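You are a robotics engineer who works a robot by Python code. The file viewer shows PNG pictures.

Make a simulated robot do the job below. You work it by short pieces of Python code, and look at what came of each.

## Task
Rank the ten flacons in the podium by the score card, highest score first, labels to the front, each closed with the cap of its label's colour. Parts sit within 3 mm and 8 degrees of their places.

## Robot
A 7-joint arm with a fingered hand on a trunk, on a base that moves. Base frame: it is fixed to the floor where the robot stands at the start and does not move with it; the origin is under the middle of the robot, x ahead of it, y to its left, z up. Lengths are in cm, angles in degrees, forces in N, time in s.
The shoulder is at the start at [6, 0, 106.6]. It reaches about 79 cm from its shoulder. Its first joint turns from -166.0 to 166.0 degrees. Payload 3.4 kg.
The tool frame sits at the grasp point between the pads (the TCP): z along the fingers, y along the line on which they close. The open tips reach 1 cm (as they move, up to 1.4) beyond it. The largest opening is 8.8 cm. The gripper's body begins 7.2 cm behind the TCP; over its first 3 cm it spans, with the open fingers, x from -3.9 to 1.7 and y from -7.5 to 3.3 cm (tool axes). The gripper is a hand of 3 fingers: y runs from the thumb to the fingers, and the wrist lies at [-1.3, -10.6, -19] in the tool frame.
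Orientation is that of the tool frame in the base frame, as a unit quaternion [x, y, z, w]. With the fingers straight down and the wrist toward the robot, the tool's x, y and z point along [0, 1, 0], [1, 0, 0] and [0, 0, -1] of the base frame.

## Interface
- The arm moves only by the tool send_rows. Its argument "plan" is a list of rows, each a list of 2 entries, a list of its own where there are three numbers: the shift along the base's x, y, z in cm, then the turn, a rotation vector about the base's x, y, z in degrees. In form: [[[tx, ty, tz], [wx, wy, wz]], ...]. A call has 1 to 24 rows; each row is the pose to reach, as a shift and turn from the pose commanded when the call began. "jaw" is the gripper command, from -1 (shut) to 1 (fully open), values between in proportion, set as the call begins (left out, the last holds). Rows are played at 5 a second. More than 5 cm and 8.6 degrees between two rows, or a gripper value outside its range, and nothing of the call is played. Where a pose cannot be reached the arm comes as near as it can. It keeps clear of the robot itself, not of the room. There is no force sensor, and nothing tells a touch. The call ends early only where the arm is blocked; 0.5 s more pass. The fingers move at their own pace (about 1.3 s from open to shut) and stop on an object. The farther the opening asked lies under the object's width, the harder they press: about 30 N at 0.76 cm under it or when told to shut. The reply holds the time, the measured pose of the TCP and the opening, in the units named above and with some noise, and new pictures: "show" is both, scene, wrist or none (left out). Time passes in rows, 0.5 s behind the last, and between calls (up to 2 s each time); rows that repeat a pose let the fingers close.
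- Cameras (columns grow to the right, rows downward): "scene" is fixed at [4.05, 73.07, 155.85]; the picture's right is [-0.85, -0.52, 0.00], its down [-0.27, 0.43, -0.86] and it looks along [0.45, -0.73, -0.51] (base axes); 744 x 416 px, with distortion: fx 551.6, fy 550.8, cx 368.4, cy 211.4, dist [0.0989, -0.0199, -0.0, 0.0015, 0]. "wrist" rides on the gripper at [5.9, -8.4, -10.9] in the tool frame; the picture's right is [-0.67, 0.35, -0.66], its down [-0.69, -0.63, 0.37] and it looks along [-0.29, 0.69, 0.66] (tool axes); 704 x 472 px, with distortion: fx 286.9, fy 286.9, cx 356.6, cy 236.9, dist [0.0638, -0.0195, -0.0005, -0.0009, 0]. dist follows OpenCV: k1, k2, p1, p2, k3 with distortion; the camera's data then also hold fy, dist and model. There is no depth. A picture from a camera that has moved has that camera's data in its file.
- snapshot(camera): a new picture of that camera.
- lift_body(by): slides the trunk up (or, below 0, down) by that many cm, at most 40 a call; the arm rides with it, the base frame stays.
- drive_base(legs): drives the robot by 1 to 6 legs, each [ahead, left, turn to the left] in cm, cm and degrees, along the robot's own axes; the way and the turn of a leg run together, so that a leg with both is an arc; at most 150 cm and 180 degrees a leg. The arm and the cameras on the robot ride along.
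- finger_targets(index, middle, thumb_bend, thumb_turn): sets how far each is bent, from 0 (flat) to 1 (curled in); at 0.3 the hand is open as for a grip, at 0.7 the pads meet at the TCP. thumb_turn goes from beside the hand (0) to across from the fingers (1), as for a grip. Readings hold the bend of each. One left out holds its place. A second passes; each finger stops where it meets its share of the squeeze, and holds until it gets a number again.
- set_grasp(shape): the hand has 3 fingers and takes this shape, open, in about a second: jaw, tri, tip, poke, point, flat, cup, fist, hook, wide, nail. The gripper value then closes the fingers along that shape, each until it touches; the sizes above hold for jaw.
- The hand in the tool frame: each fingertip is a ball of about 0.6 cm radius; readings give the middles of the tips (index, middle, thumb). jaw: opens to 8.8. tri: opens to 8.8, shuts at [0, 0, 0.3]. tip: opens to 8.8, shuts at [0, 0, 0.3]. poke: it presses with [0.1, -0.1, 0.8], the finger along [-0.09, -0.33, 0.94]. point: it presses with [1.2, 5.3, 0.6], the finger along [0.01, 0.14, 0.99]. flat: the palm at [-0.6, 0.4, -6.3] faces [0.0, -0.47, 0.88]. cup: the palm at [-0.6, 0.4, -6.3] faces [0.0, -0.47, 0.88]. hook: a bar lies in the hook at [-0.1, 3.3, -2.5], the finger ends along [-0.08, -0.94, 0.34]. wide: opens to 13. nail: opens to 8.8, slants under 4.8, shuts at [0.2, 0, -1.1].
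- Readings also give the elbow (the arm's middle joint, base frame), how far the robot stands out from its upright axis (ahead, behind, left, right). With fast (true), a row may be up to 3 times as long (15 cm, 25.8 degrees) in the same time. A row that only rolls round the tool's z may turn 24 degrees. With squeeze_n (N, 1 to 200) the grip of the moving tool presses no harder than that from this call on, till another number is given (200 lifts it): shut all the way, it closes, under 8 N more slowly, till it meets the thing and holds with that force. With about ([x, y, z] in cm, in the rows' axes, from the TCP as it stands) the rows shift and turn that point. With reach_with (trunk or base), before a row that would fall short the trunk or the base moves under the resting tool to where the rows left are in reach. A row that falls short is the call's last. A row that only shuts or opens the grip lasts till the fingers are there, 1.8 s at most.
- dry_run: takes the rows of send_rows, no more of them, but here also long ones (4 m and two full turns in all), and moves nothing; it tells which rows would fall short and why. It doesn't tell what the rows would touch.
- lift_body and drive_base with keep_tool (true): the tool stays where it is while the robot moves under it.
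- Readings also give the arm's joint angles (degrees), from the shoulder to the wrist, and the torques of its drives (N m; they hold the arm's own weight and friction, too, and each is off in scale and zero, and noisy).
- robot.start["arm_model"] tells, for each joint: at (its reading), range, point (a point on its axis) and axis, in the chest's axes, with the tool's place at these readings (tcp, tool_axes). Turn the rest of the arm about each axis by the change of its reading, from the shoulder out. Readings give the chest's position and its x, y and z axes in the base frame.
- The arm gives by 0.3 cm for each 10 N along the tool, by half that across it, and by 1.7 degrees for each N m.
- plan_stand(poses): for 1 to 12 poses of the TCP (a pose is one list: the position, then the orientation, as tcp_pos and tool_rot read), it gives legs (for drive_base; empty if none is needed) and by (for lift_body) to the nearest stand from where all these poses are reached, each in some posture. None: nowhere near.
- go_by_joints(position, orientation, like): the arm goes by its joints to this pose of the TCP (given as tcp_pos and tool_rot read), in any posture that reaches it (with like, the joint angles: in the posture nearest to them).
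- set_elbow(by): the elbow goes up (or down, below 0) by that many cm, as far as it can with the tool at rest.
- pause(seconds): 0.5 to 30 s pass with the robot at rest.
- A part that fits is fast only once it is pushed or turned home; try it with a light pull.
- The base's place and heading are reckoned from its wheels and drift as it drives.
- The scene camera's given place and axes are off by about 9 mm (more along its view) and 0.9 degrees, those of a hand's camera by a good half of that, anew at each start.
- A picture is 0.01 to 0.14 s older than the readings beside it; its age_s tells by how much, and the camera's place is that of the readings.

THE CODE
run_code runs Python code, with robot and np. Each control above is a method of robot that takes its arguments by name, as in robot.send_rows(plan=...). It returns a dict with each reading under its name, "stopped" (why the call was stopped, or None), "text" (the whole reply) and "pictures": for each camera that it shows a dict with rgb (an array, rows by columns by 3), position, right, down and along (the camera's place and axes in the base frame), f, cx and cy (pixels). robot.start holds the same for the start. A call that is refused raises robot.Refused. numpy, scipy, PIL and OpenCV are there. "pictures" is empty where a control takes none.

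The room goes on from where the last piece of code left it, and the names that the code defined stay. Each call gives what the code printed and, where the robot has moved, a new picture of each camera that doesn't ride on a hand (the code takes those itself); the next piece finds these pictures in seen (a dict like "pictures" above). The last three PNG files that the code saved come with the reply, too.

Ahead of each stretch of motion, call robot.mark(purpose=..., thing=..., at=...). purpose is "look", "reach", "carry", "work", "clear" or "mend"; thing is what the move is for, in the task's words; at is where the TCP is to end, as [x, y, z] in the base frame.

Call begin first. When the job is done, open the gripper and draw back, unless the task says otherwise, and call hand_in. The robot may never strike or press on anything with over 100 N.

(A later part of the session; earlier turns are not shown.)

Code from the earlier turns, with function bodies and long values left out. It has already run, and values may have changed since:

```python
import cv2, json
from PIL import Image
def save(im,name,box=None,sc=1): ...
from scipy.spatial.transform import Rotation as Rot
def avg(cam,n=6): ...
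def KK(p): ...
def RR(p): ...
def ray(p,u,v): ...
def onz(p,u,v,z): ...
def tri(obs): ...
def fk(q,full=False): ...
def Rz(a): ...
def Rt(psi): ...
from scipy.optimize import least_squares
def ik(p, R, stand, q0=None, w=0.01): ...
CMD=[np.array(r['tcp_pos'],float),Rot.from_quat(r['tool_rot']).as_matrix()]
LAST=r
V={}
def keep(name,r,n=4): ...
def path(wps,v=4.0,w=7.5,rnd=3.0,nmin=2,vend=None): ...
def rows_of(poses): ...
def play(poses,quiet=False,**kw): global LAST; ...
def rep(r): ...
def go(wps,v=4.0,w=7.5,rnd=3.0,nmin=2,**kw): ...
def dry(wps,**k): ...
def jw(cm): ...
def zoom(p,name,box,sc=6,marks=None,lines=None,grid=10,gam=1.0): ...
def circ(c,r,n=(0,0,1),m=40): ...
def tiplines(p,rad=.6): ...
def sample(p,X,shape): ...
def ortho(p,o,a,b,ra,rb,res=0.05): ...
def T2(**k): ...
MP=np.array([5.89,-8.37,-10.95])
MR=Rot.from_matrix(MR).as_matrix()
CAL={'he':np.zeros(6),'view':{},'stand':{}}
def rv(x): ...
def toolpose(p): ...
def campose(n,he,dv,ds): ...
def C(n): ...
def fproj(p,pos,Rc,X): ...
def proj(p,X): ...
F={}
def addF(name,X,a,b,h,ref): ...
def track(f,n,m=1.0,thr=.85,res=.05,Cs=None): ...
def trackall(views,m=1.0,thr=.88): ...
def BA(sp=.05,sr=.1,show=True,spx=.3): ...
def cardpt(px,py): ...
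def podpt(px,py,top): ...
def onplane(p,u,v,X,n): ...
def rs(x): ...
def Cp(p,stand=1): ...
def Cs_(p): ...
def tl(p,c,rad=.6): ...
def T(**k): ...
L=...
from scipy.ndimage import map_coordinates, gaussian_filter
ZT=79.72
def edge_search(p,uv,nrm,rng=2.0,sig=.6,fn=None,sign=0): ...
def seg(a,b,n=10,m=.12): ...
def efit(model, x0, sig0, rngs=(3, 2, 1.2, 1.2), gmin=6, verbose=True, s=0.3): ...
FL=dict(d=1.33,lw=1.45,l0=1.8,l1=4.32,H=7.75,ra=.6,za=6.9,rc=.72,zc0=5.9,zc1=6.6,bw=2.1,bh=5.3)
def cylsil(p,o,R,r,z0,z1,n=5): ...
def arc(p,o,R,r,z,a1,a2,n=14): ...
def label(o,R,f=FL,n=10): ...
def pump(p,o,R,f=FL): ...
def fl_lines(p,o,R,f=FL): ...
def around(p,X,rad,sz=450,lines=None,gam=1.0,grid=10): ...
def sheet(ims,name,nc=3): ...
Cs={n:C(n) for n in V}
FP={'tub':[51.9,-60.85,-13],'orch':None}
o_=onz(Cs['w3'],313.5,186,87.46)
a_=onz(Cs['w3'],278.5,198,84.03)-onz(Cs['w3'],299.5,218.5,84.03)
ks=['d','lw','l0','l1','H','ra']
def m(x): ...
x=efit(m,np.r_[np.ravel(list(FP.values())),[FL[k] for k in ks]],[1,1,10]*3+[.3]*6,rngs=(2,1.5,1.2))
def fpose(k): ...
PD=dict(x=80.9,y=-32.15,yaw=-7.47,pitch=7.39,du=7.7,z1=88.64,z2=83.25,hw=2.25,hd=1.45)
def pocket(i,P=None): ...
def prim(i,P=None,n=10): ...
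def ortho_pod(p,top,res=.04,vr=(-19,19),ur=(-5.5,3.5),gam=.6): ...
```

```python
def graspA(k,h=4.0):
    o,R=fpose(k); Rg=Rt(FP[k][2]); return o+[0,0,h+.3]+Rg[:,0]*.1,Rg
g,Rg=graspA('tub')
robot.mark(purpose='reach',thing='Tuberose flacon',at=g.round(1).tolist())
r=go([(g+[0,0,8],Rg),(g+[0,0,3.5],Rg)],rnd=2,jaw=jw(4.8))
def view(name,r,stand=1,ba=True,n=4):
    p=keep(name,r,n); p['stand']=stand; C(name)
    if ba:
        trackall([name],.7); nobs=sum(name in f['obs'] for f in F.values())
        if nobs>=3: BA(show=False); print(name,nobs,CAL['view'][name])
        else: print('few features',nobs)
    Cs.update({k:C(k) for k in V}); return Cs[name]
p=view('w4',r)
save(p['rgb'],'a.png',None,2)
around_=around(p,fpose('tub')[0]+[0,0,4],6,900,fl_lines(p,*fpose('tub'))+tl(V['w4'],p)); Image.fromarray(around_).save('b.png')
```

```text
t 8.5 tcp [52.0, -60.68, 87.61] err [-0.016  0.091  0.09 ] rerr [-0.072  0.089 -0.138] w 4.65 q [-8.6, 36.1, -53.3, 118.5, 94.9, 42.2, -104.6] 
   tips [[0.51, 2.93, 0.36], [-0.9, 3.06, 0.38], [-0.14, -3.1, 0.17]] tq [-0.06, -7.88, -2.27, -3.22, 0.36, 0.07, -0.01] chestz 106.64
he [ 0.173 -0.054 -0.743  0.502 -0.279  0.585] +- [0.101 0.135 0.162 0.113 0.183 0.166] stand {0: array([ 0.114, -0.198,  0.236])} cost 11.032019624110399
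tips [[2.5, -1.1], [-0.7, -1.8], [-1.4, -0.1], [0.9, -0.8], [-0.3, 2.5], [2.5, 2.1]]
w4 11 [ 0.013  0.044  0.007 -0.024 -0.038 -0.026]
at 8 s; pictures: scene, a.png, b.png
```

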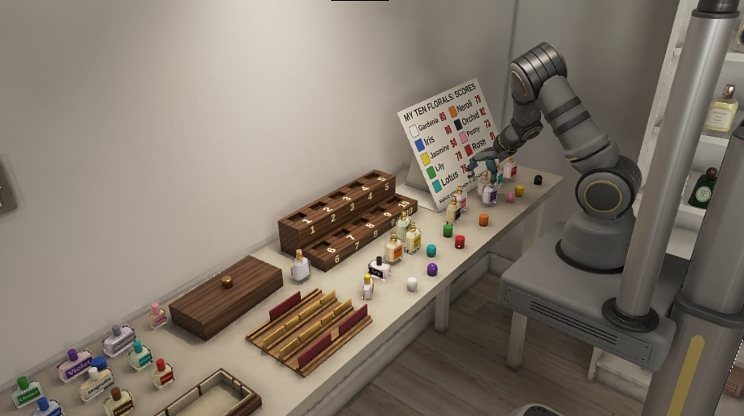

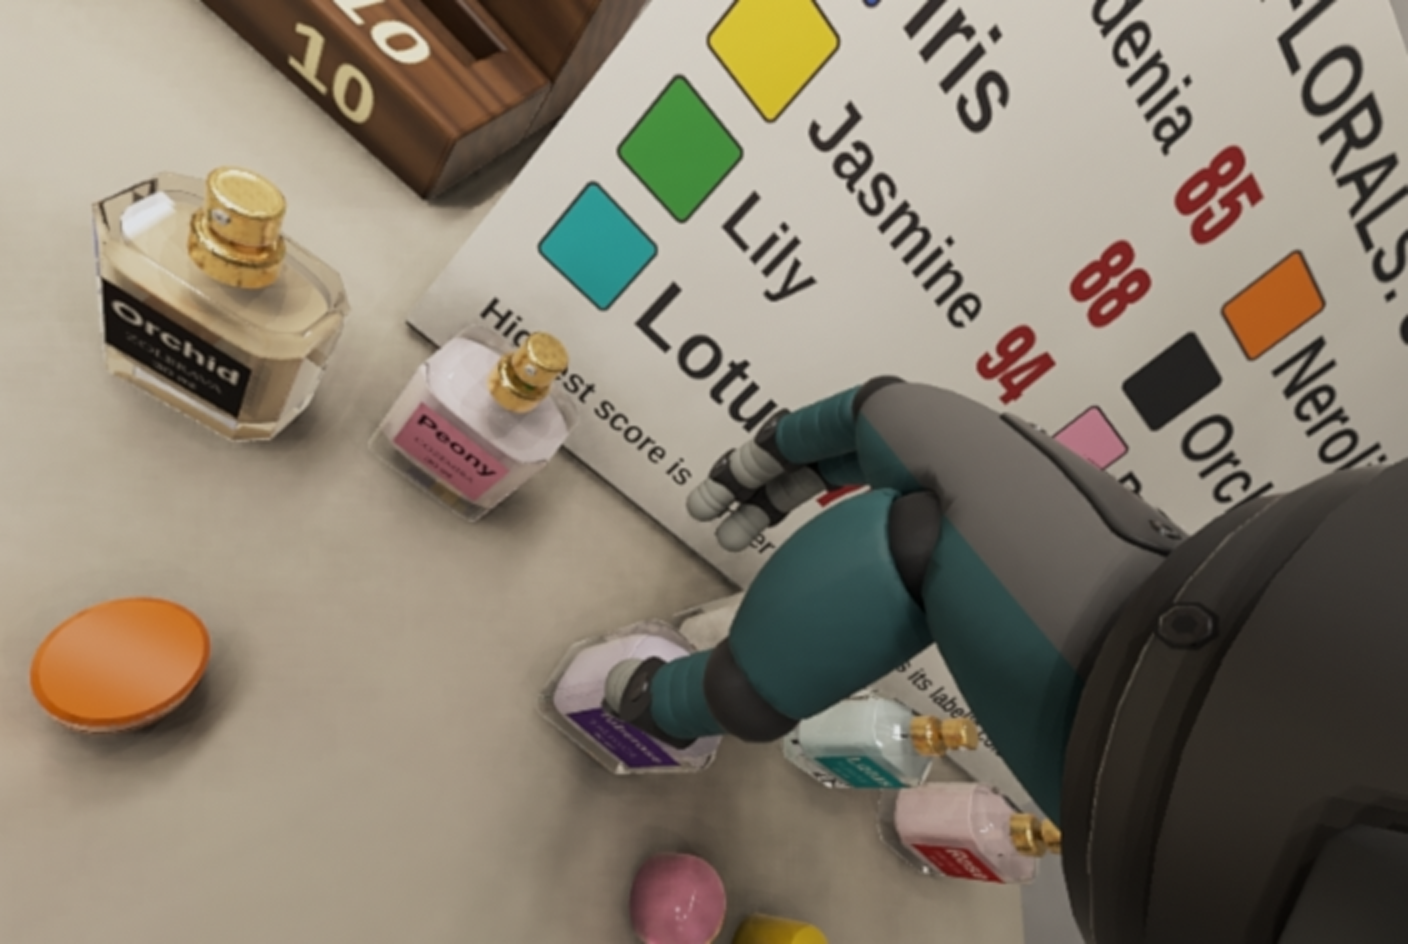

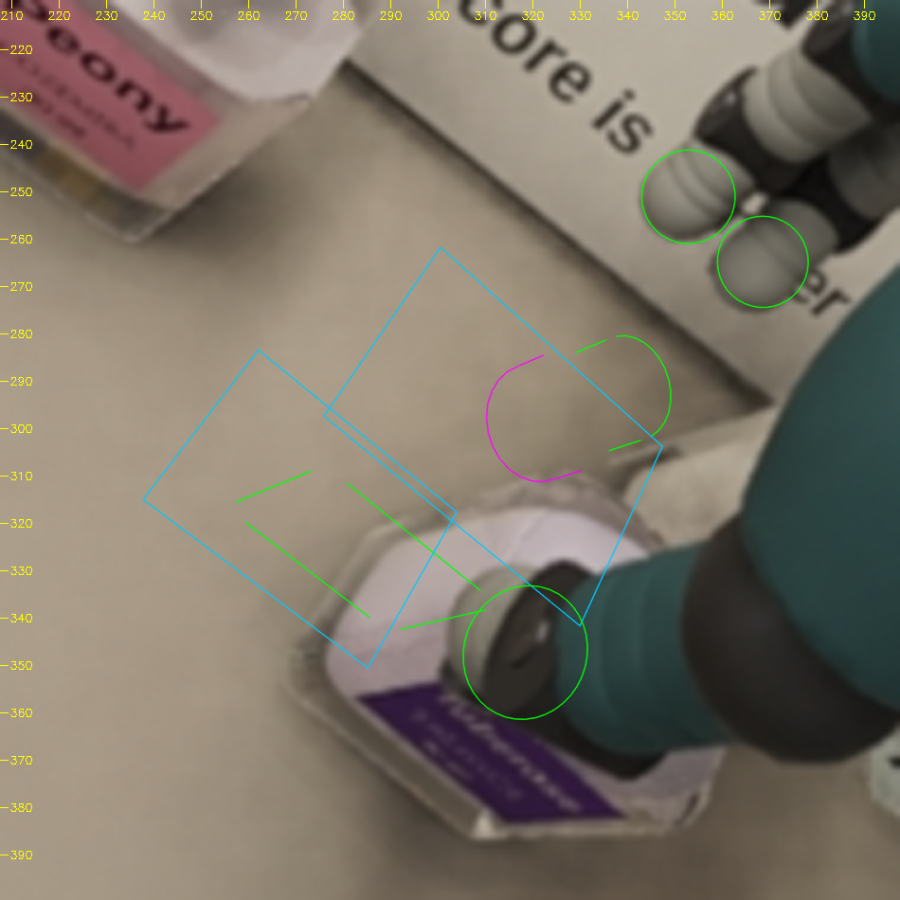

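```python
S4=avg('scene',6); print(LAST['text'])
c4=Cs_(S4)
sheet([zoom(Cs['s'],None,(440,140,550,230),6),zoom(c4,None,(440,140,550,230),6,lines=fl_lines(c4,*fpose('tub'))[:7]+tl(V['w4'],c4))],'a.png',2)
p2=avg('wrist',4); p2['stand']=1
ls=[];
for k in FP: ls+=fl_lines(p,*fpose(k))
zoom(p,'b.png',(0,60,560,472),2.5,lines=ls,grid=50)
print(np.abs(p2['rgb'].astype(float)-p['rgb']).mean())
```

```text
time_s: 8.5
tcp_pos: [52.0, -60.68, 87.61]
tool_rot: [0.782, 0.624, -0.001, 0.0]
width: 4.65
shape: jaw
bend: [0.48, 0.49, 0.5, 1.0]
fingertips: [[0.51, 2.93, 0.36], [-0.9, 3.06, 0.38], [-0.14, -3.1, 0.17]]
joint angles: [-8.6, 36.1, -53.3, 118.5, 94.9, 42.2, -104.6]
joint torques: [-0.06, -7.88, -2.27, -3.22, 0.36, 0.07, -0.01]
elbow: [34.19, -36.43, 126.57]
joints allow a turn about the tool's z of: [40.0, -170.0]
trunk travel left (down, up): [-53.9, 5.1]
robot x, y, heading: [11.27, -33.49, -7.8]
stands out: [49.9, 25.9, 26.5, 27.1]
chest position: [11.02, -33.41, 106.64]
chest axes: [[0.9914, -0.1306, 0.0002], [0.1306, 0.9914, -0.0003], [-0.0002, 0.0003, 1.0]]
3.0268592305469952
at 8 s; pictures: a.png, b.png
```

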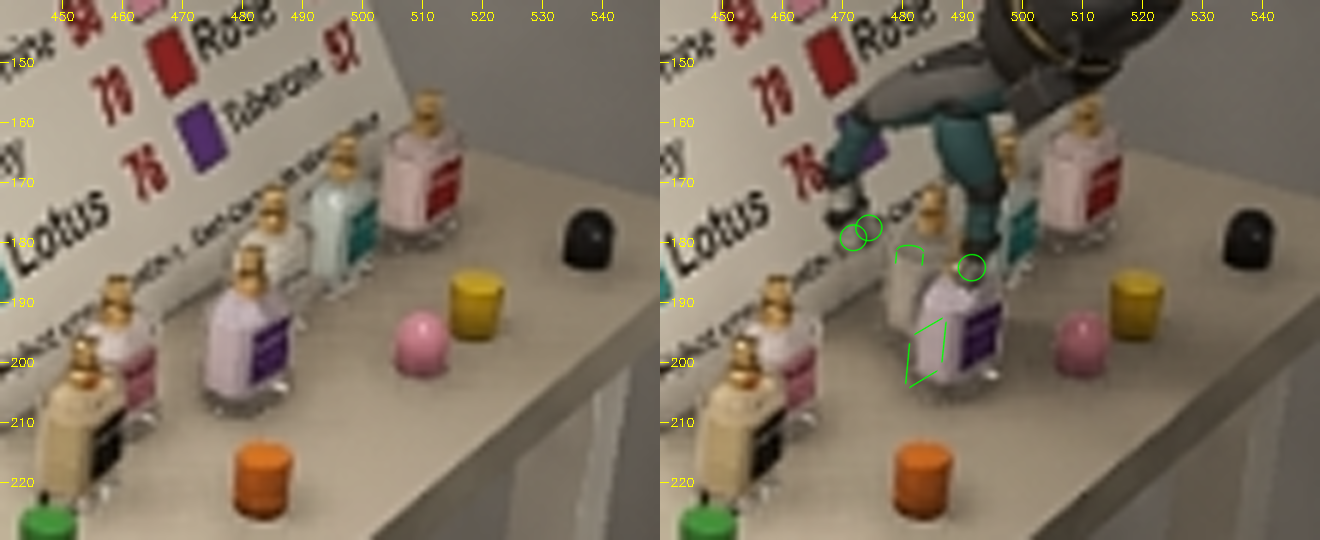

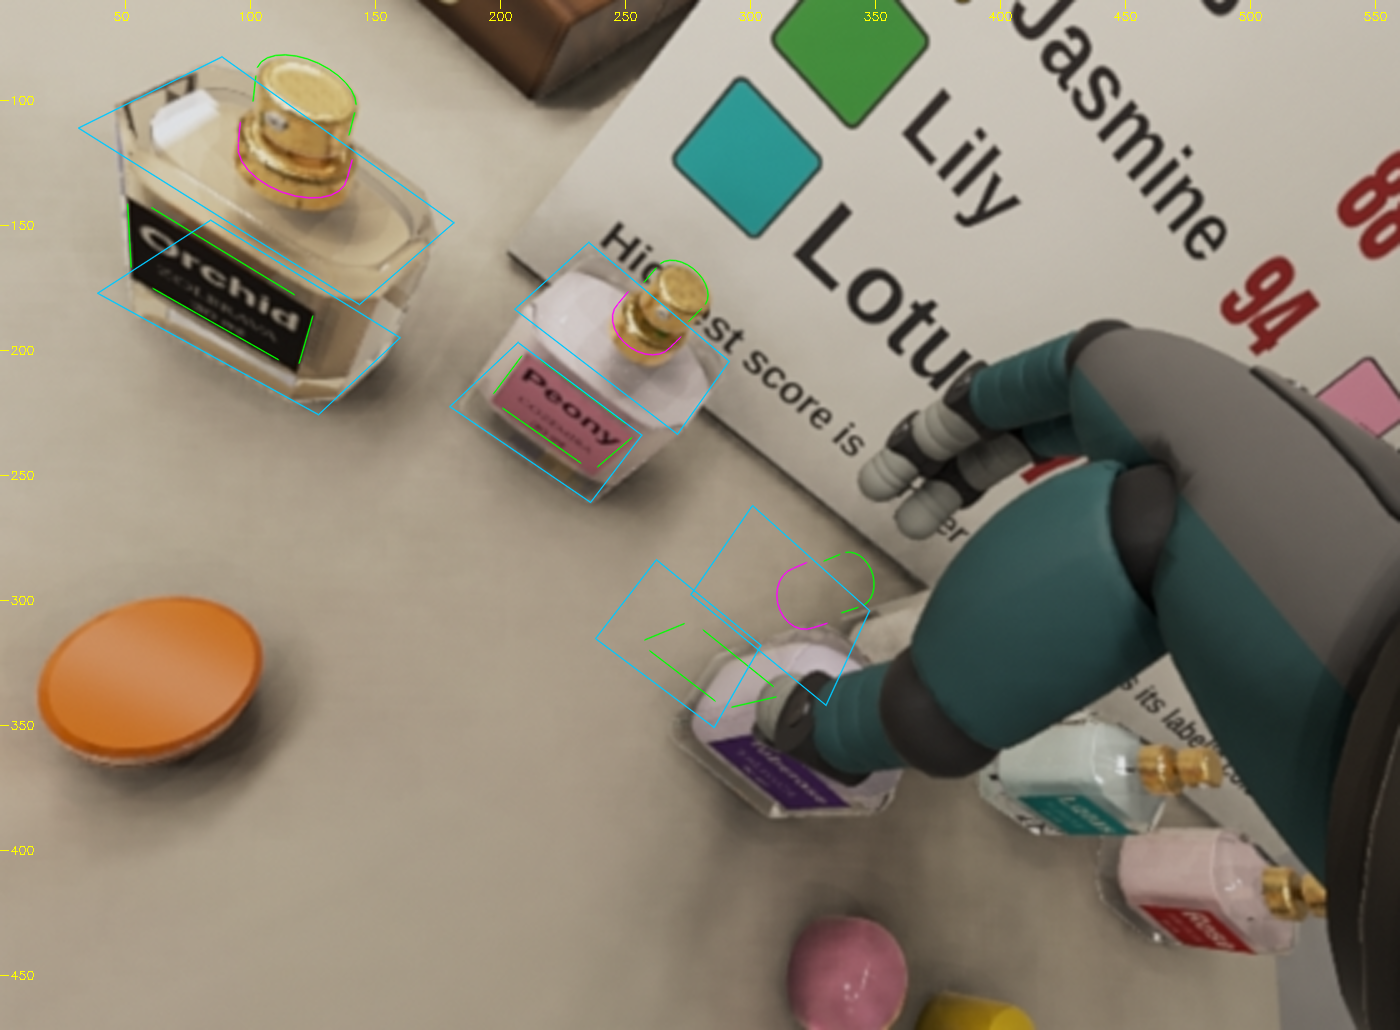

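```python
ks=['d','lw','l0','l1','H','ra']
def m(x):
    f=dict(FL);f.update(zip(ks,x[6:]));out=[]
    for i,k in enumerate(['orch','peony']):
        o=np.array([x[3*i],x[3*i+1],ZT]);R=Rz(x[3*i+2])
        for n in ('w1','w2','w3','w4','s'):
            if k=='peony' and n=='s': continue
            out+=[(Cs[n],l) for l in label(o,R,f)+pump(Cs[n],o,R,f)]
    return out
x=efit(m,np.r_[FP['orch'],FP['peony'],[FL[k] for k in ks]],[1,1,10]*2+[.3]*6,rngs=(3,2,1.5,1.2))
FL.update(zip(ks,x[6:]));FP['orch']=x[:3];FP['peony']=x[3:6]
a=onz(p,282.5,356.5,ZT+FL['l0']);b=onz(p,314,383.5,ZT+FL['l0']);c=onz(p,340.5,382.5,ZT+FL['l1']);print(a,b,c)
ya=np.degrees(np.arctan2(-(a-b)[0],(a-b)[1])); o_=(a+b)/2+Rz(ya)[:,0]*FL['d']; print(o_,ya)
def m(x):
    o=np.array([x[0],x[1],ZT]);R=Rz(x[2]);l=label(o,R)
    return [(p,l[1]),(p,l[2]),(p,l[3][:5]),(p,l[0][-3:])]+[(c4,q) for q in l]
FP['tub']=efit(m,[o_[0],o_[1],ya],[1,1,10])
sheet([around(p,fpose('tub')[0]+[0,0,4],5,650,fl_lines(p,*fpose('tub'))),around(c4,fpose('tub')[0]+[0,0,4],6,650,fl_lines(c4,*fpose('tub'))+tl(V['w4'],c4))],'a.png',2)
print('tips',CMD[0]+V['w4']['tips']@CMD[1].T)
d=robot.dry_run(plan=[[[0,0,3],[0,0,0]]]);print(d)
```

```text
fit [ 54.726 -48.669  -4.457  55.934 -54.928  -9.049   1.376   1.484   1.259   4.376   7.851   0.592] 
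  sd [0.01  0.004 0.179 0.011 0.004 0.237 0.009 0.003 0.014 0.012 0.011 0.003] n 512 / 576 med 0.22
[ 49.478 -61.968  80.979] [ 48.663 -64.839  80.979] [ 48.61  -64.673  84.096]
[ 50.394 -63.779  80.979] -15.846647578690101
fit [ 50.396 -63.783 -16.047] 
  sd [0.004 0.013 0.212] n 65 / 68 med 0.14
tips [[ 54.986 -60.917  87.16 ]
 [ 54.803 -62.321  87.14 ]
 [ 48.961 -60.227  87.35 ]]
{'stopped': None, 'text': 'every row is in reach\nfingertips at the last pose, as now bent (base frame): [[55.1, -61.0, 90.3], [54.8, -62.4, 90.3], [49.1, -60.3, 90.4]]', 'every row is in reach': '', 'fingertips at the last pose, as now bent (base frame)': [[55.1, -61.0, 90.3], [54.8, -62.4, 90.3], [49.1, -60.3, 90.4]], 'pictures': {}}
at 8 s; pictures: scene, a.png
```

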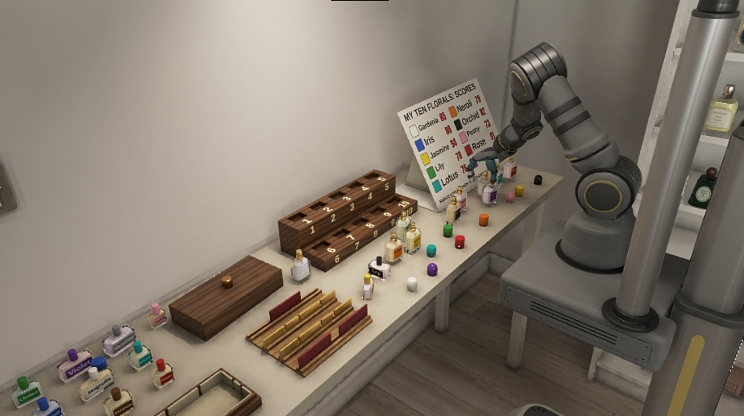

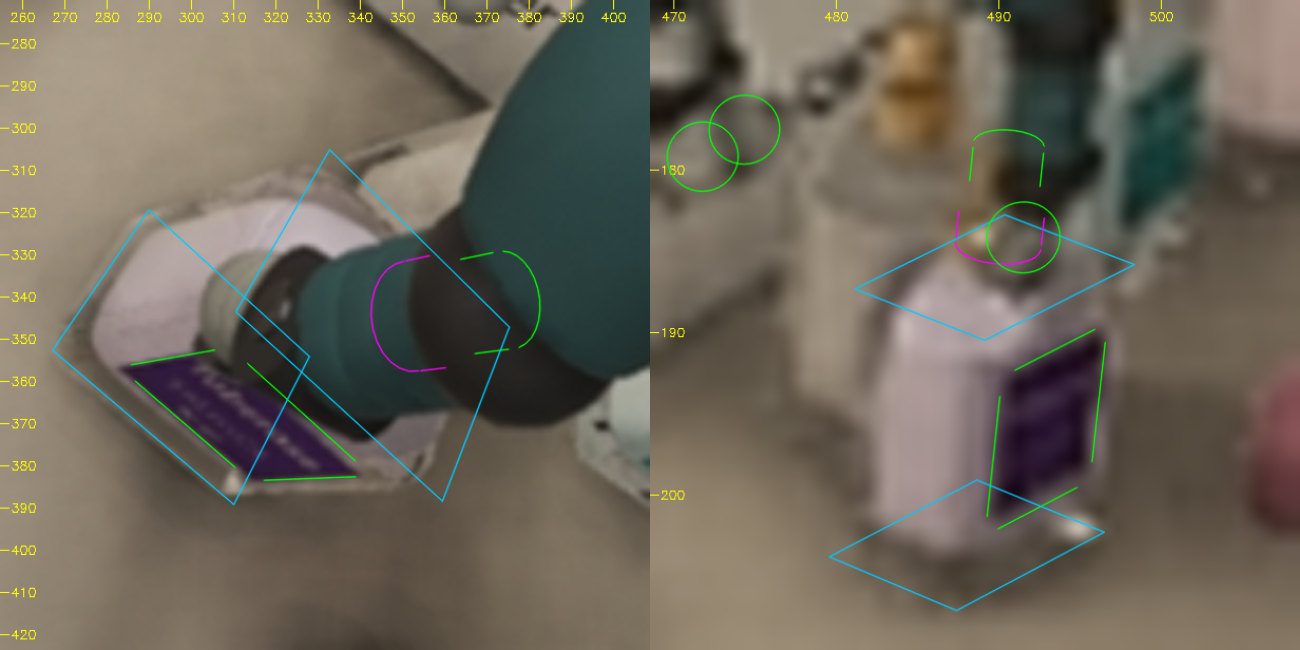

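```python
FL.update(l0=1.6,l1=4.33,d=1.36,lw=1.47,H=7.8,ra=.6)
ztop=ZT+7.78
init={'gard':(485.5,171.3),'lotus':(497,162.8),'rose':(511,155.6),'jas':(412.4,222.6),'lily':(403.1,211.6),'ner':(393,233),'iris':(298.3,250)}
VIS={'gard':['w1','s'],'lotus':['w1','w4','s'],'rose':['w1','w3','w4','s'],'jas':['w0','w2','s'],'lily':['w0','w2','s'],'ner':['w0','s'],'iris':['w0','s']}
def fitfl(k,vs,x0,lab=True,rngs=(2.5,2,1.2,1.2),sig=(.5,.5,10)):
    def m(x):
        o=np.array([x[0],x[1],ZT]);R=Rz(x[2]);out=[]
        for p in vs:
            p=Cs[p] if isinstance(p,str) else p
            out+=[(p,l) for l in (label(o,R) if lab else [])+pump(p,o,R)]
        return out
    return efit(m,x0,sig,rngs=rngs)
for k,u in init.items():
    X=onz(Cs['s'],*u,ztop); print(k,X)
    FP[k]=fitfl(k,VIS[k],[X[0],X[1],-8],lab=k!='iris')
sheet([around(Cs[n],fpose(k)[0]+[0,0,4],5.5,360,fl_lines(Cs[n],*fpose(k))) for k in init for n in (VIS[k][0],VIS[k][-2] if len(VIS[k])>2 else 's')],'a.png',4)
```

```text
gard [ 53.411 -67.677  87.5  ]
fit [ 52.899 -67.367  -4.122] 
  sd [0.018 0.018 0.818] n 100 / 128 med 0.36
lotus [ 52.701 -74.964  87.5  ]
fit [ 52.632 -75.028  -7.208] 
  sd [0.005 0.011 0.242] n 169 / 192 med 0.32
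rose [ 50.959 -82.103  87.5  ]
fit [ 50.923 -82.179 -12.93 ] 
  sd [0.004 0.011 0.211] n 224 / 256 med 0.29
jas [ 57.757 -30.977  87.5  ]
fit [ 57.709 -30.999  -5.517] 
  sd [0.01  0.009 0.365] n 155 / 192 med 0.2
lily [ 62.374 -34.696  87.5  ]
fit [ 62.394 -34.713   5.07 ] 
  sd [0.012 0.01  0.46 ] n 154 / 192 med 0.21
ner [ 59.423 -24.316  87.5  ]
fit [ 59.421 -24.451 -11.07 ] 
  sd [0.014 0.014 0.594] n 116 / 128 med 0.19
iris [74.246 -7.037 87.5  ]
fit [74.217 -7.092 -8.   ] 
  sd [ 0.025  0.02  10.   ] n 43 / 48 med 0.22
at 8 s; pictures: a.png
```

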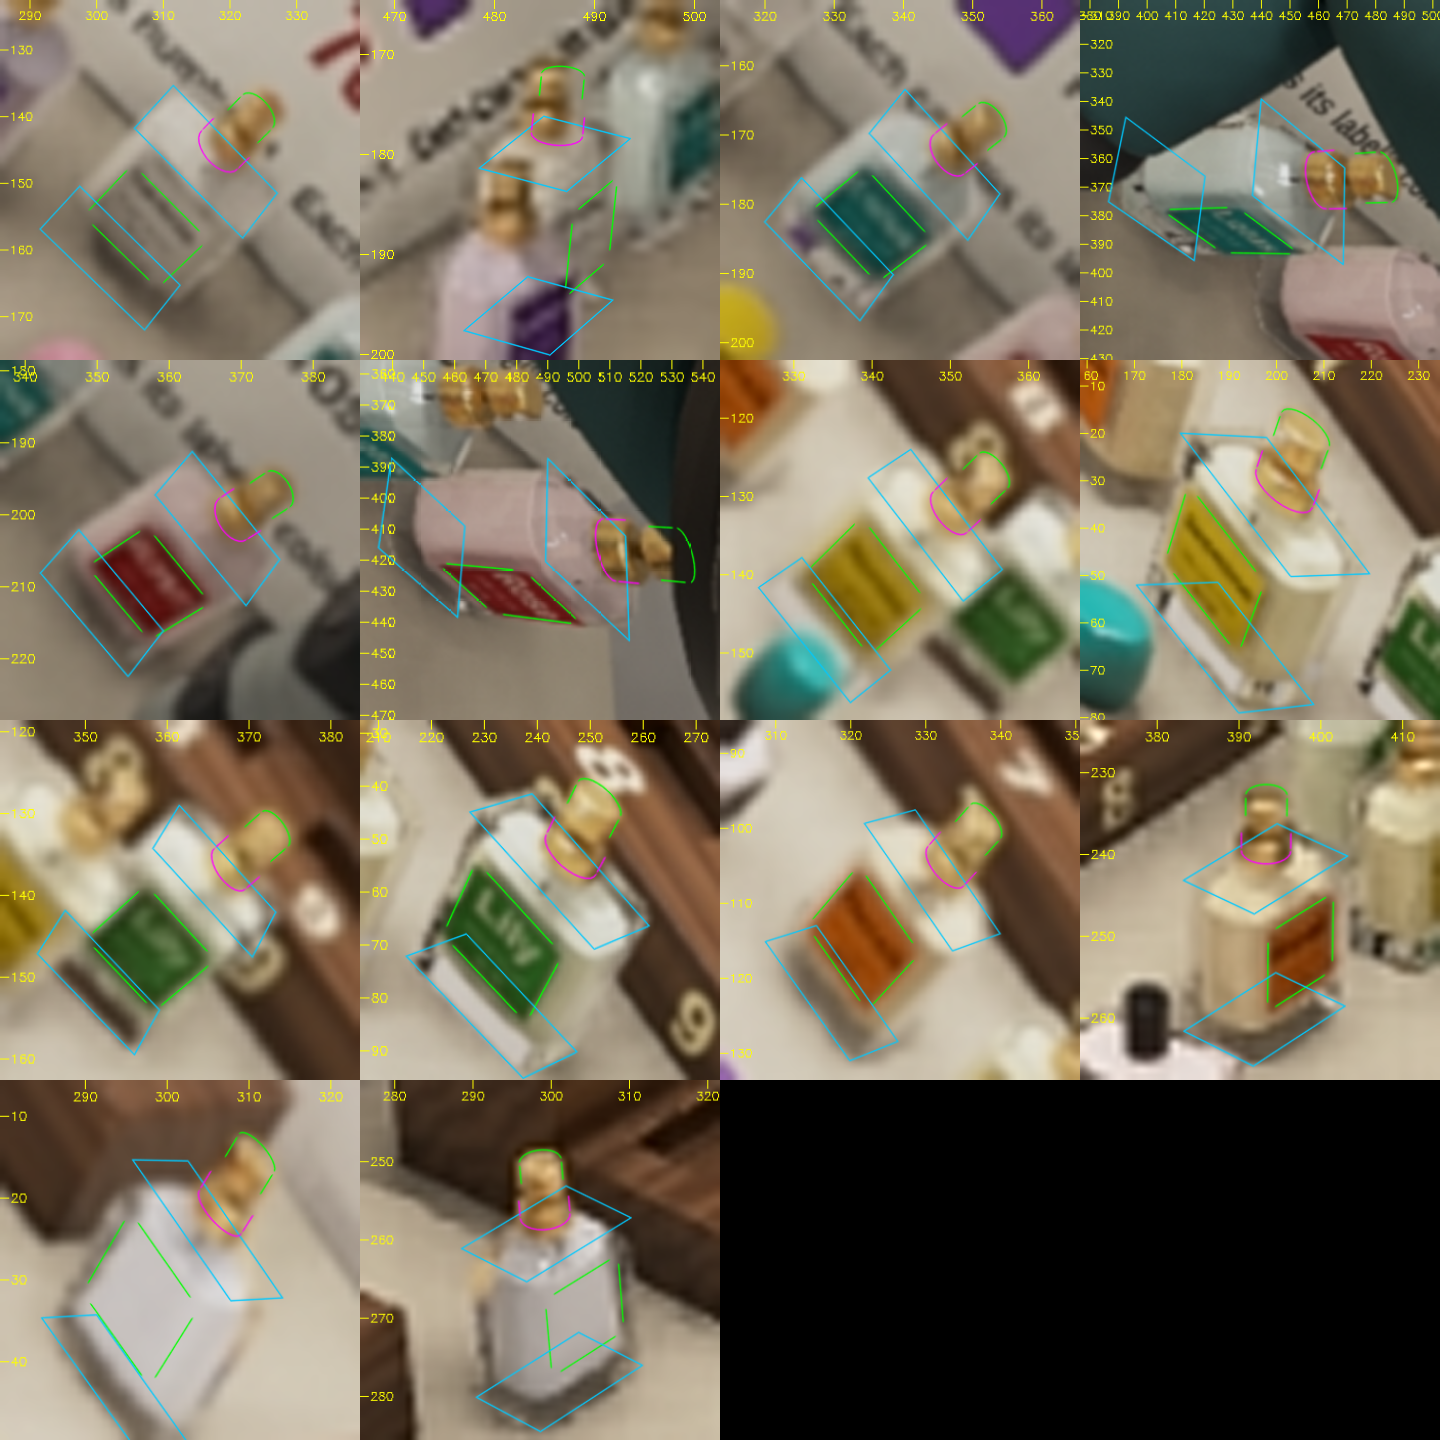

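```python
gold=lambda im:(im[...,0]-im[...,2])
def m(x):
    o=np.array([x[0],x[1],ZT]);R=np.eye(3);out=[]
    for p in (Cs['w1'],Cs['s'],c4):
        out+=[(p,l,dict(fn=gold)) for l in pump(p,o,R)]
    return out
x=efit(m,[53.4,-67.7],[.5,.5]); FP['gard']=np.r_[x,-5]
sheet([around(p,fpose('gard')[0]+[0,0,4],5,600,fl_lines(p,*fpose('gard')),gam=1.3) for p in (Cs['w1'],Cs['w3'],Cs['w2'],c4)],'a.png',2)
g,Rg=graspA('tub'); g=g+Rg[:,0]*.6
robot.mark(purpose='reach',thing='Tuberose flacon',at=g.round(1).tolist())
r=go([(np.r_[g[:2],87.4],Rg)],v=2,jaw=jw(4.1))
p=view('w5',r)
sheet([around(p,fpose('tub')[0]+[0,0,4],6,900,fl_lines(p,*fpose('tub'))+fl_lines(p,*fpose('gard'))+tl(V['w5'],p))],'b.png')
```

```text
fit [ 53.353 -67.465] 
  sd [0.021 0.019] n 71 / 72 med 0.28
t 9.5 tcp [50.82, -63.16, 87.63] err [ 0.231 -0.05   0.23 ] rerr [ 0.092  0.069 -0.053] w 4.08 q [-4.9, 37.6, -53.6, 117.1, 95.1, 43.2, -104.1] 
   tips [[0.58, 2.63, 0.31], [-0.96, 2.7, 0.32], [-0.04, -2.67, 0.15]] tq [-0.02, -7.77, -2.39, -3.59, 0.35, 0.06, 0.08] chestz 106.64
he [ 0.15  -0.04  -0.727  0.495 -0.236  0.565] +- [0.097 0.133 0.159 0.106 0.178 0.161] stand {0: array([ 0.149, -0.17 ,  0.186])} cost 14.239525344632945
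tips [[2.5, -1.2], [-0.7, -1.8], [-1.4, -0.2], [0.9, -0.8], [-0.4, 2.6], [2.3, 2.3]]
w5 10 [-0.021 -0.026  0.034 -0.14  -0.026  0.075]
at 10 s; pictures: scene, a.png, b.png
```

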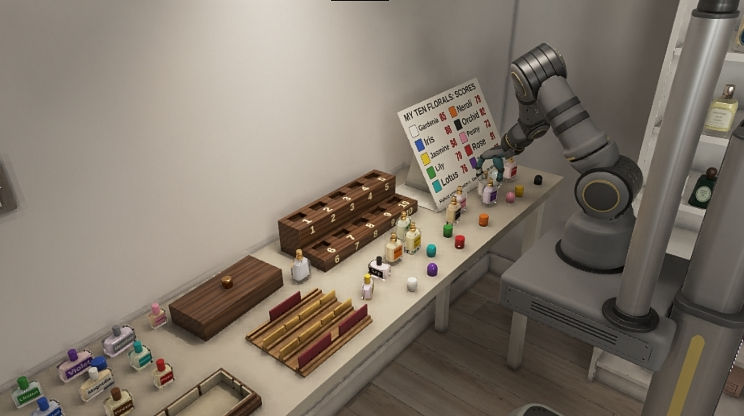

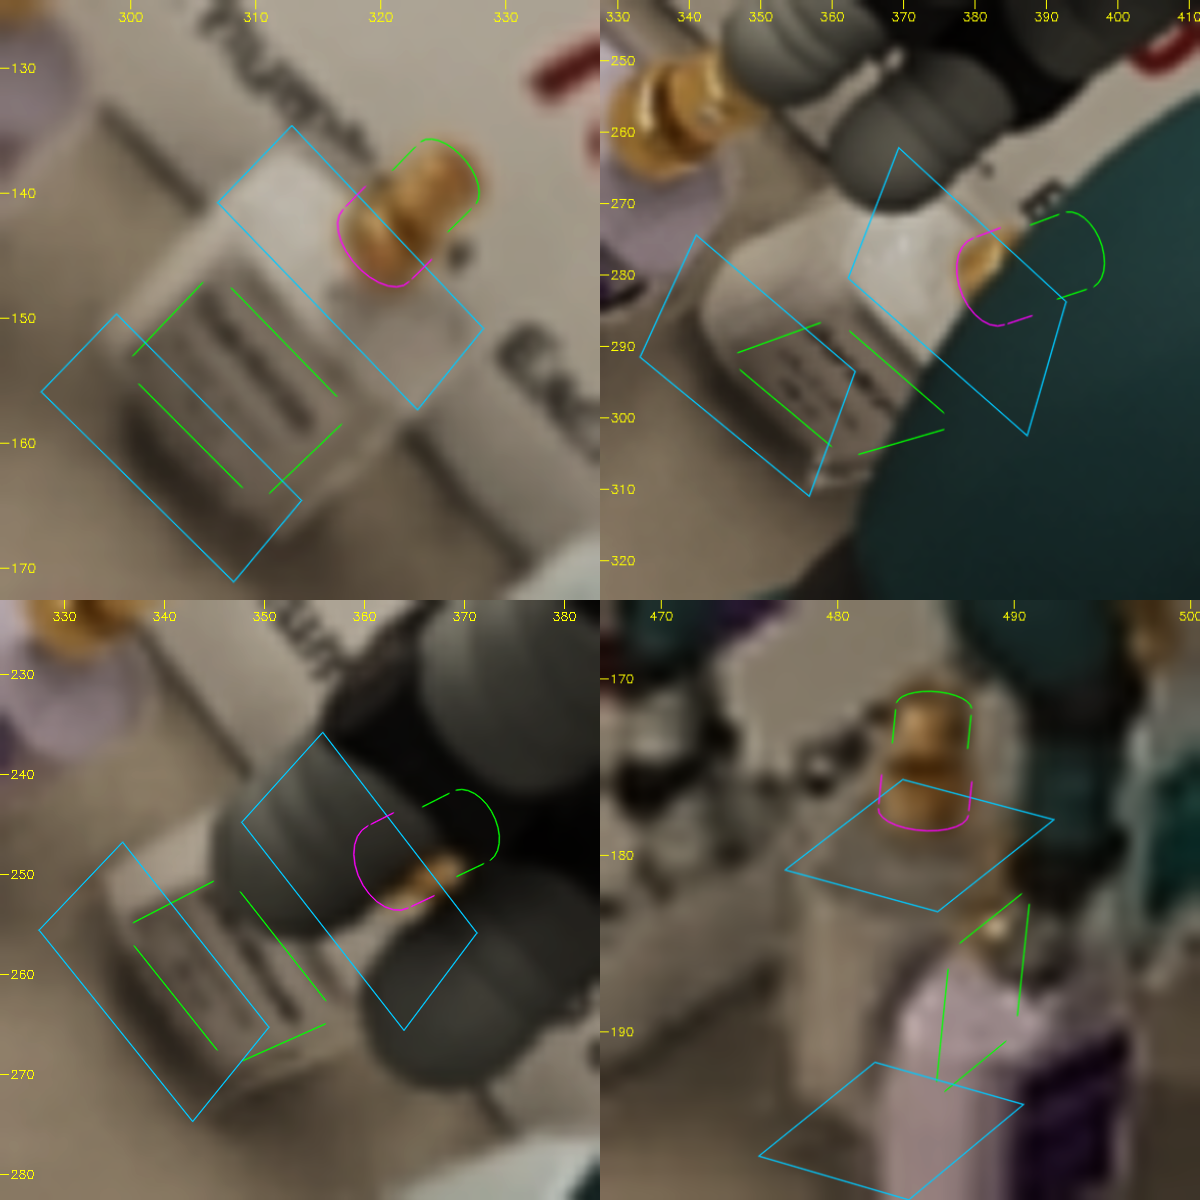

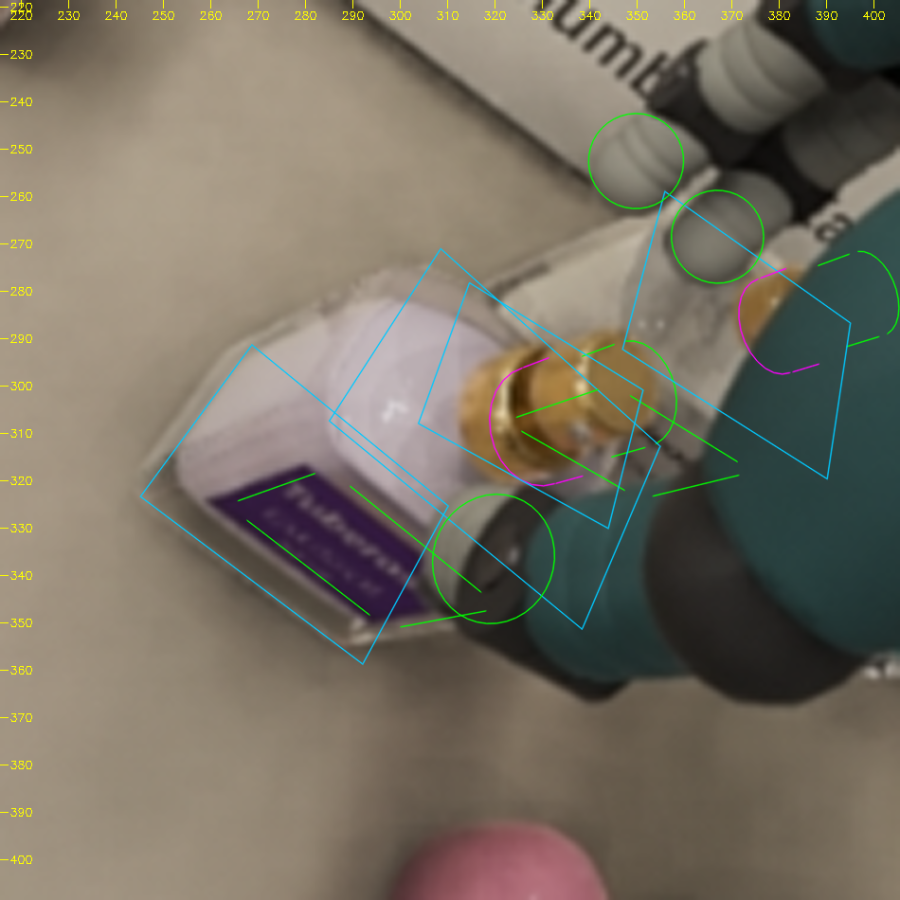

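```python
def handmask(p):
    im=cv2.GaussianBlur(p['rgb'],(0,0),.8).astype(int); teal=(im[...,1]>im[...,0]+8)&(im[...,2]>im[...,0]+6)&(im.max(2)<125)
    return teal
c4=Cs_(S4)
def m(x):
    f=dict(FL);f.update(l0=x[3],l1=x[4],d=x[5],lw=x[6],H=x[7]);o=np.array([x[0],x[1],ZT]);R=Rz(x[2]);l=label(o,R,f)
    p=Cs['w4'];q=Cs['w5']
    return [(p,l[1]),(p,l[2]),(p,l[3][:5]),(p,l[0][-3:]),(q,l[0][:6]),(q,l[2]),(q,l[3]),(q,l[1][-4:])]+[(c4,a) for a in l]+[(q,a,dict(fn=gold)) for a in pump(q,o,R,f)]
x=efit(m,[50.45,-63.55,-16,1.6,4.33,1.36,1.47,7.8],[.5,.5,10,.3,.3,.05,.1,.05],rngs=(5,3,2,1.2))
FP['tub']=x[:3];f=dict(FL);f.update(l0=x[3],l1=x[4],d=x[5],lw=x[6],H=x[7])
sheet([around(p,fpose('tub')[0]+[0,0,4],5,480,fl_lines(p,*fpose('tub'),f)) for p in (Cs['w4'],Cs['w5'],c4)],'b.png')
```

```text
fit [ 50.381 -63.45  -15.418   1.758   4.487   1.43    1.491   7.827] 
  sd [0.017 0.022 0.278 0.04  0.034 0.012 0.012 0.029] n 121 / 122 med 0.13
at 10 s; pictures: b.png
```

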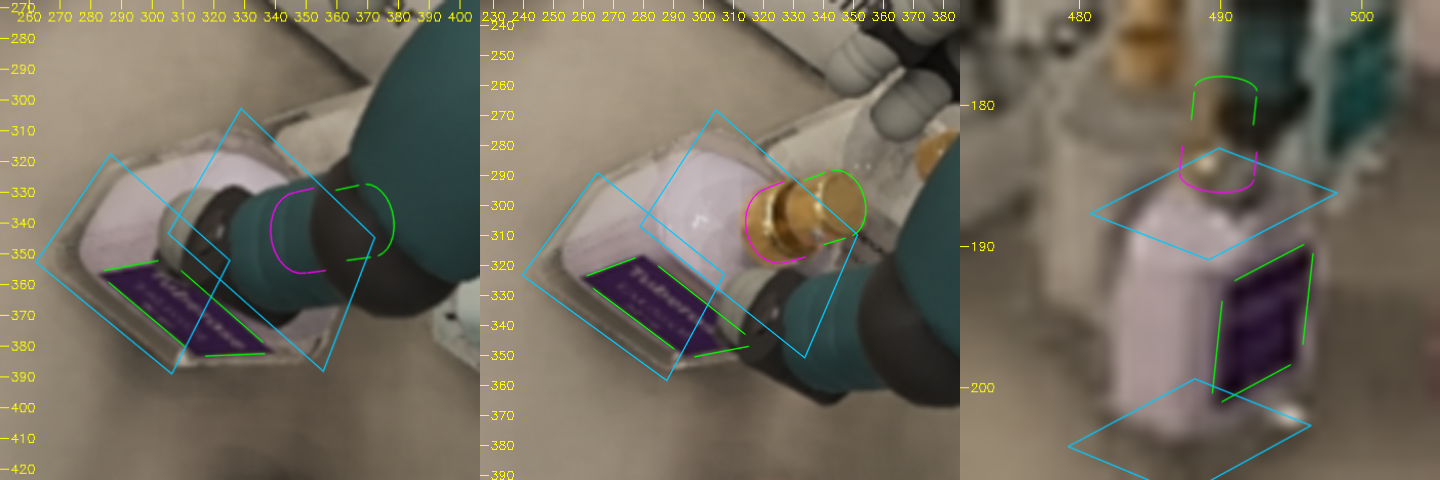

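```python
def tpose(n):
    t,R=V[n]['tp0'];dv=CAL['view'].get(n,np.zeros(6));t=t+dv[:3];R=rv(dv[3:])@R
    if V[n]['stand']!=1:
        ds=CAL['stand'].get(V[n]['stand'],np.zeros(3));B=Rz(ds[2]); c=np.array([20,0,0.]); t=B@(t-c)+c+[ds[0],ds[1],0]; R=B@R
    return t,R
def cmderr(n):
    t,R=tpose(n);c,Rc=V[n]['cmd'];return t-c,np.degrees(Rot.from_matrix(R@Rc.T).as_rotvec())
for n in ('w1','w2','w3','w4','w5'): print(n,*cmderr(n))
g,Rg=graspA('tub'); g=g+Rg[:,0]*.55-cmderr('w5')[0]*[1,1,0]
r=go([(np.r_[g[:2],86.3],Rg),(g,Rg)],v=1.5,rnd=1)
r=play([(g,Rg)],jaw=-1,squeeze_n=12)
p=view('w6',r)
sheet([around(p,fpose('tub')[0]+[0,0,4],6,900,fl_lines(p,*fpose('tub'),f)+tl(V['w6'],p))],'b.png')
print(cmderr('w6'))
```

```text
w1 [-0.038  0.066  0.205] [ 0.023 -0.063 -0.089]
w2 [-0.008 -0.114  0.077] [ 0.039  0.031 -0.156]
w3 [-0.009  0.034  0.039] [ 0.02   0.238 -0.077]
w4 [-0.098 -0.078  0.255] [ 0.115  0.243 -0.217]
w5 [ 0.088 -0.042  0.256] [ 0.068  0.146 -0.028]
t 10.9 tcp [50.64, -62.91, 84.21] err [ 0.174 -0.128  0.19 ] rerr [ 0.091  0.069 -0.269] w 4.09 q [-1.8, 42.3, -49.2, 117.5, 103.4, 43.6, -111.6] 
   tips [[0.58, 2.63, 0.31], [-0.96, 2.7, 0.32], [-0.04, -2.67, 0.15]] tq [-0.02, -8.44, -2.83, -2.96, 0.26, 0.11, 0.02] chestz 106.64
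t 12.3 tcp [50.63, -62.91, 84.19] err [ 0.164 -0.128  0.17 ] rerr [ 0.091  0.069 -0.269] w 2.31 q [-1.8, 42.3, -49.2, 117.6, 103.4, 43.6, -111.6] 
   tips [[0.47, 1.64, 0.33], [-0.98, 1.59, 0.33], [-0.06, -1.91, 0.21]] tq [0.09, -8.75, -2.89, -3.34, 0.28, 0.19, 0.01] chestz 106.64
he [ 0.156 -0.048 -0.729  0.482 -0.255  0.577] +- [0.096 0.133 0.158 0.101 0.171 0.159] stand {0: array([ 0.119, -0.152,  0.198])} cost 16.48166045703862
tips [[2.5, -1.2], [-0.7, -1.8], [-1.5, -0.2], [0.9, -0.9], [-0.4, 2.5], [2.3, 2.2]]
w6 7 [-0.034  0.035  0.018  0.002 -0.052 -0.032]
(array([ 0.051, -0.137,  0.166]), array([ 0.099,  0.021, -0.379]))
at 12 s; pictures: scene, b.png
```

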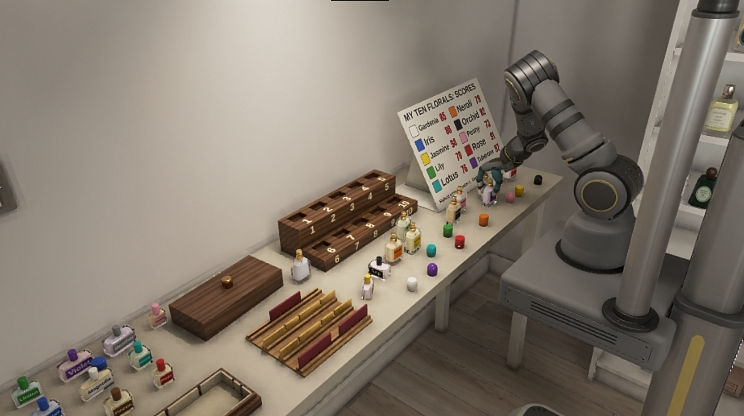

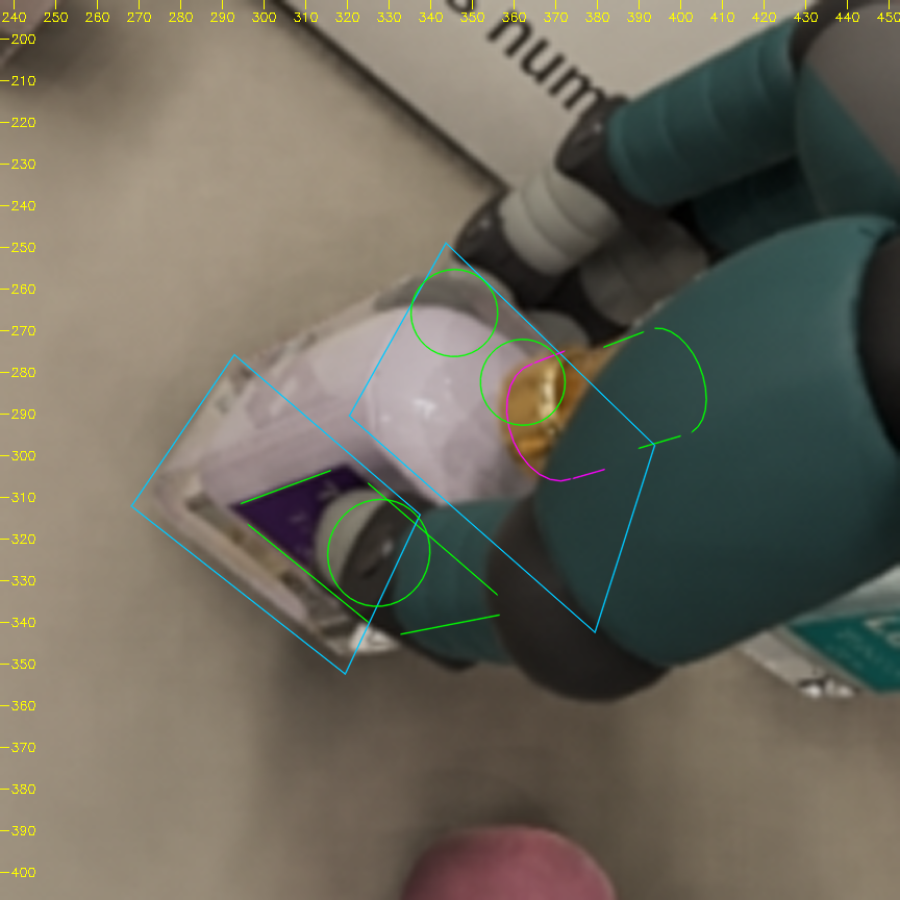

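```python
FD={'tub':f}
def collar(p,o,R,f,a1=-85,a2=85): return [arc(p,o,R,f['rc'],f['zc0'],a1,a2)]+cylsil(p,o,R,f['rc'],f['zc0'],f['zc1'])
def m(x):
    g_=dict(f);g_.update(rc=x[0],zc0=x[1]);out=[]
    for k,ns in (('tub',['w5']),('orch',['w4','w3']),('peony',['w4','w3','w5'])):
        for n in ns: out+=[(Cs[n],l,dict(fn=gold)) for l in collar(Cs[n],*fpose(k),g_)]
    return out
x=efit(m,[.75,5.8],[.1,.3]); FL.update(rc=x[0],zc0=x[1],zc1=6.4);f.update(rc=x[0],zc0=x[1],zc1=6.4)
def thumbmask(p,extra=None):
    # thumb region in the wrist picture, from the tip reading
    M=np.zeros((472,704),np.uint8); u=fproj(p,MP+CAL['he'][:3],MR@rv(CAL['he'][3:]).T,p['tips'][2:3])[0]
    cv2.circle(M,(int(u[0]-1),int(u[1]-1)),17,1,-1)
    poly=np.array([[u[0],u[1]-16],[u[0]+31,u[1]-16],[u[0]+42,u[1]-33],[u[0]+66,u[1]-62],[u[0]+100,u[1]-82],[704,150],[704,472],[520,472],[u[0]+110,u[1]+20],[u[0]+55,u[1]+40],[u[0]+15,u[1]+32],[u[0]-8,u[1]+16]],np.int32)
    cv2.fillPoly(M,[poly],1); return M>0
def inhandA(p,o0,R0_,f,show=None,sig=(.15,.15,3)):
    p=dict(p);p['mask']=thumbmask(p)
    def m(x):
        o=o0+np.r_[x[:2],0];R=Rz(x[2])@R0_
        return [(p,l) for l in label(o,R,f,n=24)]+[(p,l,dict(fn=gold)) for l in collar(p,o,R,f)]
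    x=efit(m,[0,0,0],sig,rngs=(3,2,1.2)); o=o0+np.r_[x[:2],0];R=Rz(x[2])@R0_
    if show:
        cs=[c[:,0].astype(float) for c in cv2.findContours(p['mask'].astype(np.uint8),0,1)[0]]
        sheet([around(p,o+[0,0,3.5],4,900,fl_lines(p,o,R,f)+[(c,(255,0,0)) for c in cs])],show)
    return o,R
o,R=inhandA(Cs['w6'],*fpose('tub'),f,'a.png')
t,Rw=tpose('w6'); HOLD=[Rw.T@(o-t),Rw.T@R]; print(HOLD)
```

```text
fit [0.752 5.801] 
  sd [0.002 0.006] n 144 / 144 med 0.19
fit [ 0.018 -0.008 -0.325] 
  sd [0.006 0.006 0.178] n 48 / 120 med 0.07
[array([-0.558,  0.038,  4.465]), array([[ 0.001,  1.   ,  0.002],
       [ 1.   , -0.001, -0.001],
       [-0.001,  0.002, -1.   ]])]
at 12 s; pictures: a.png
```

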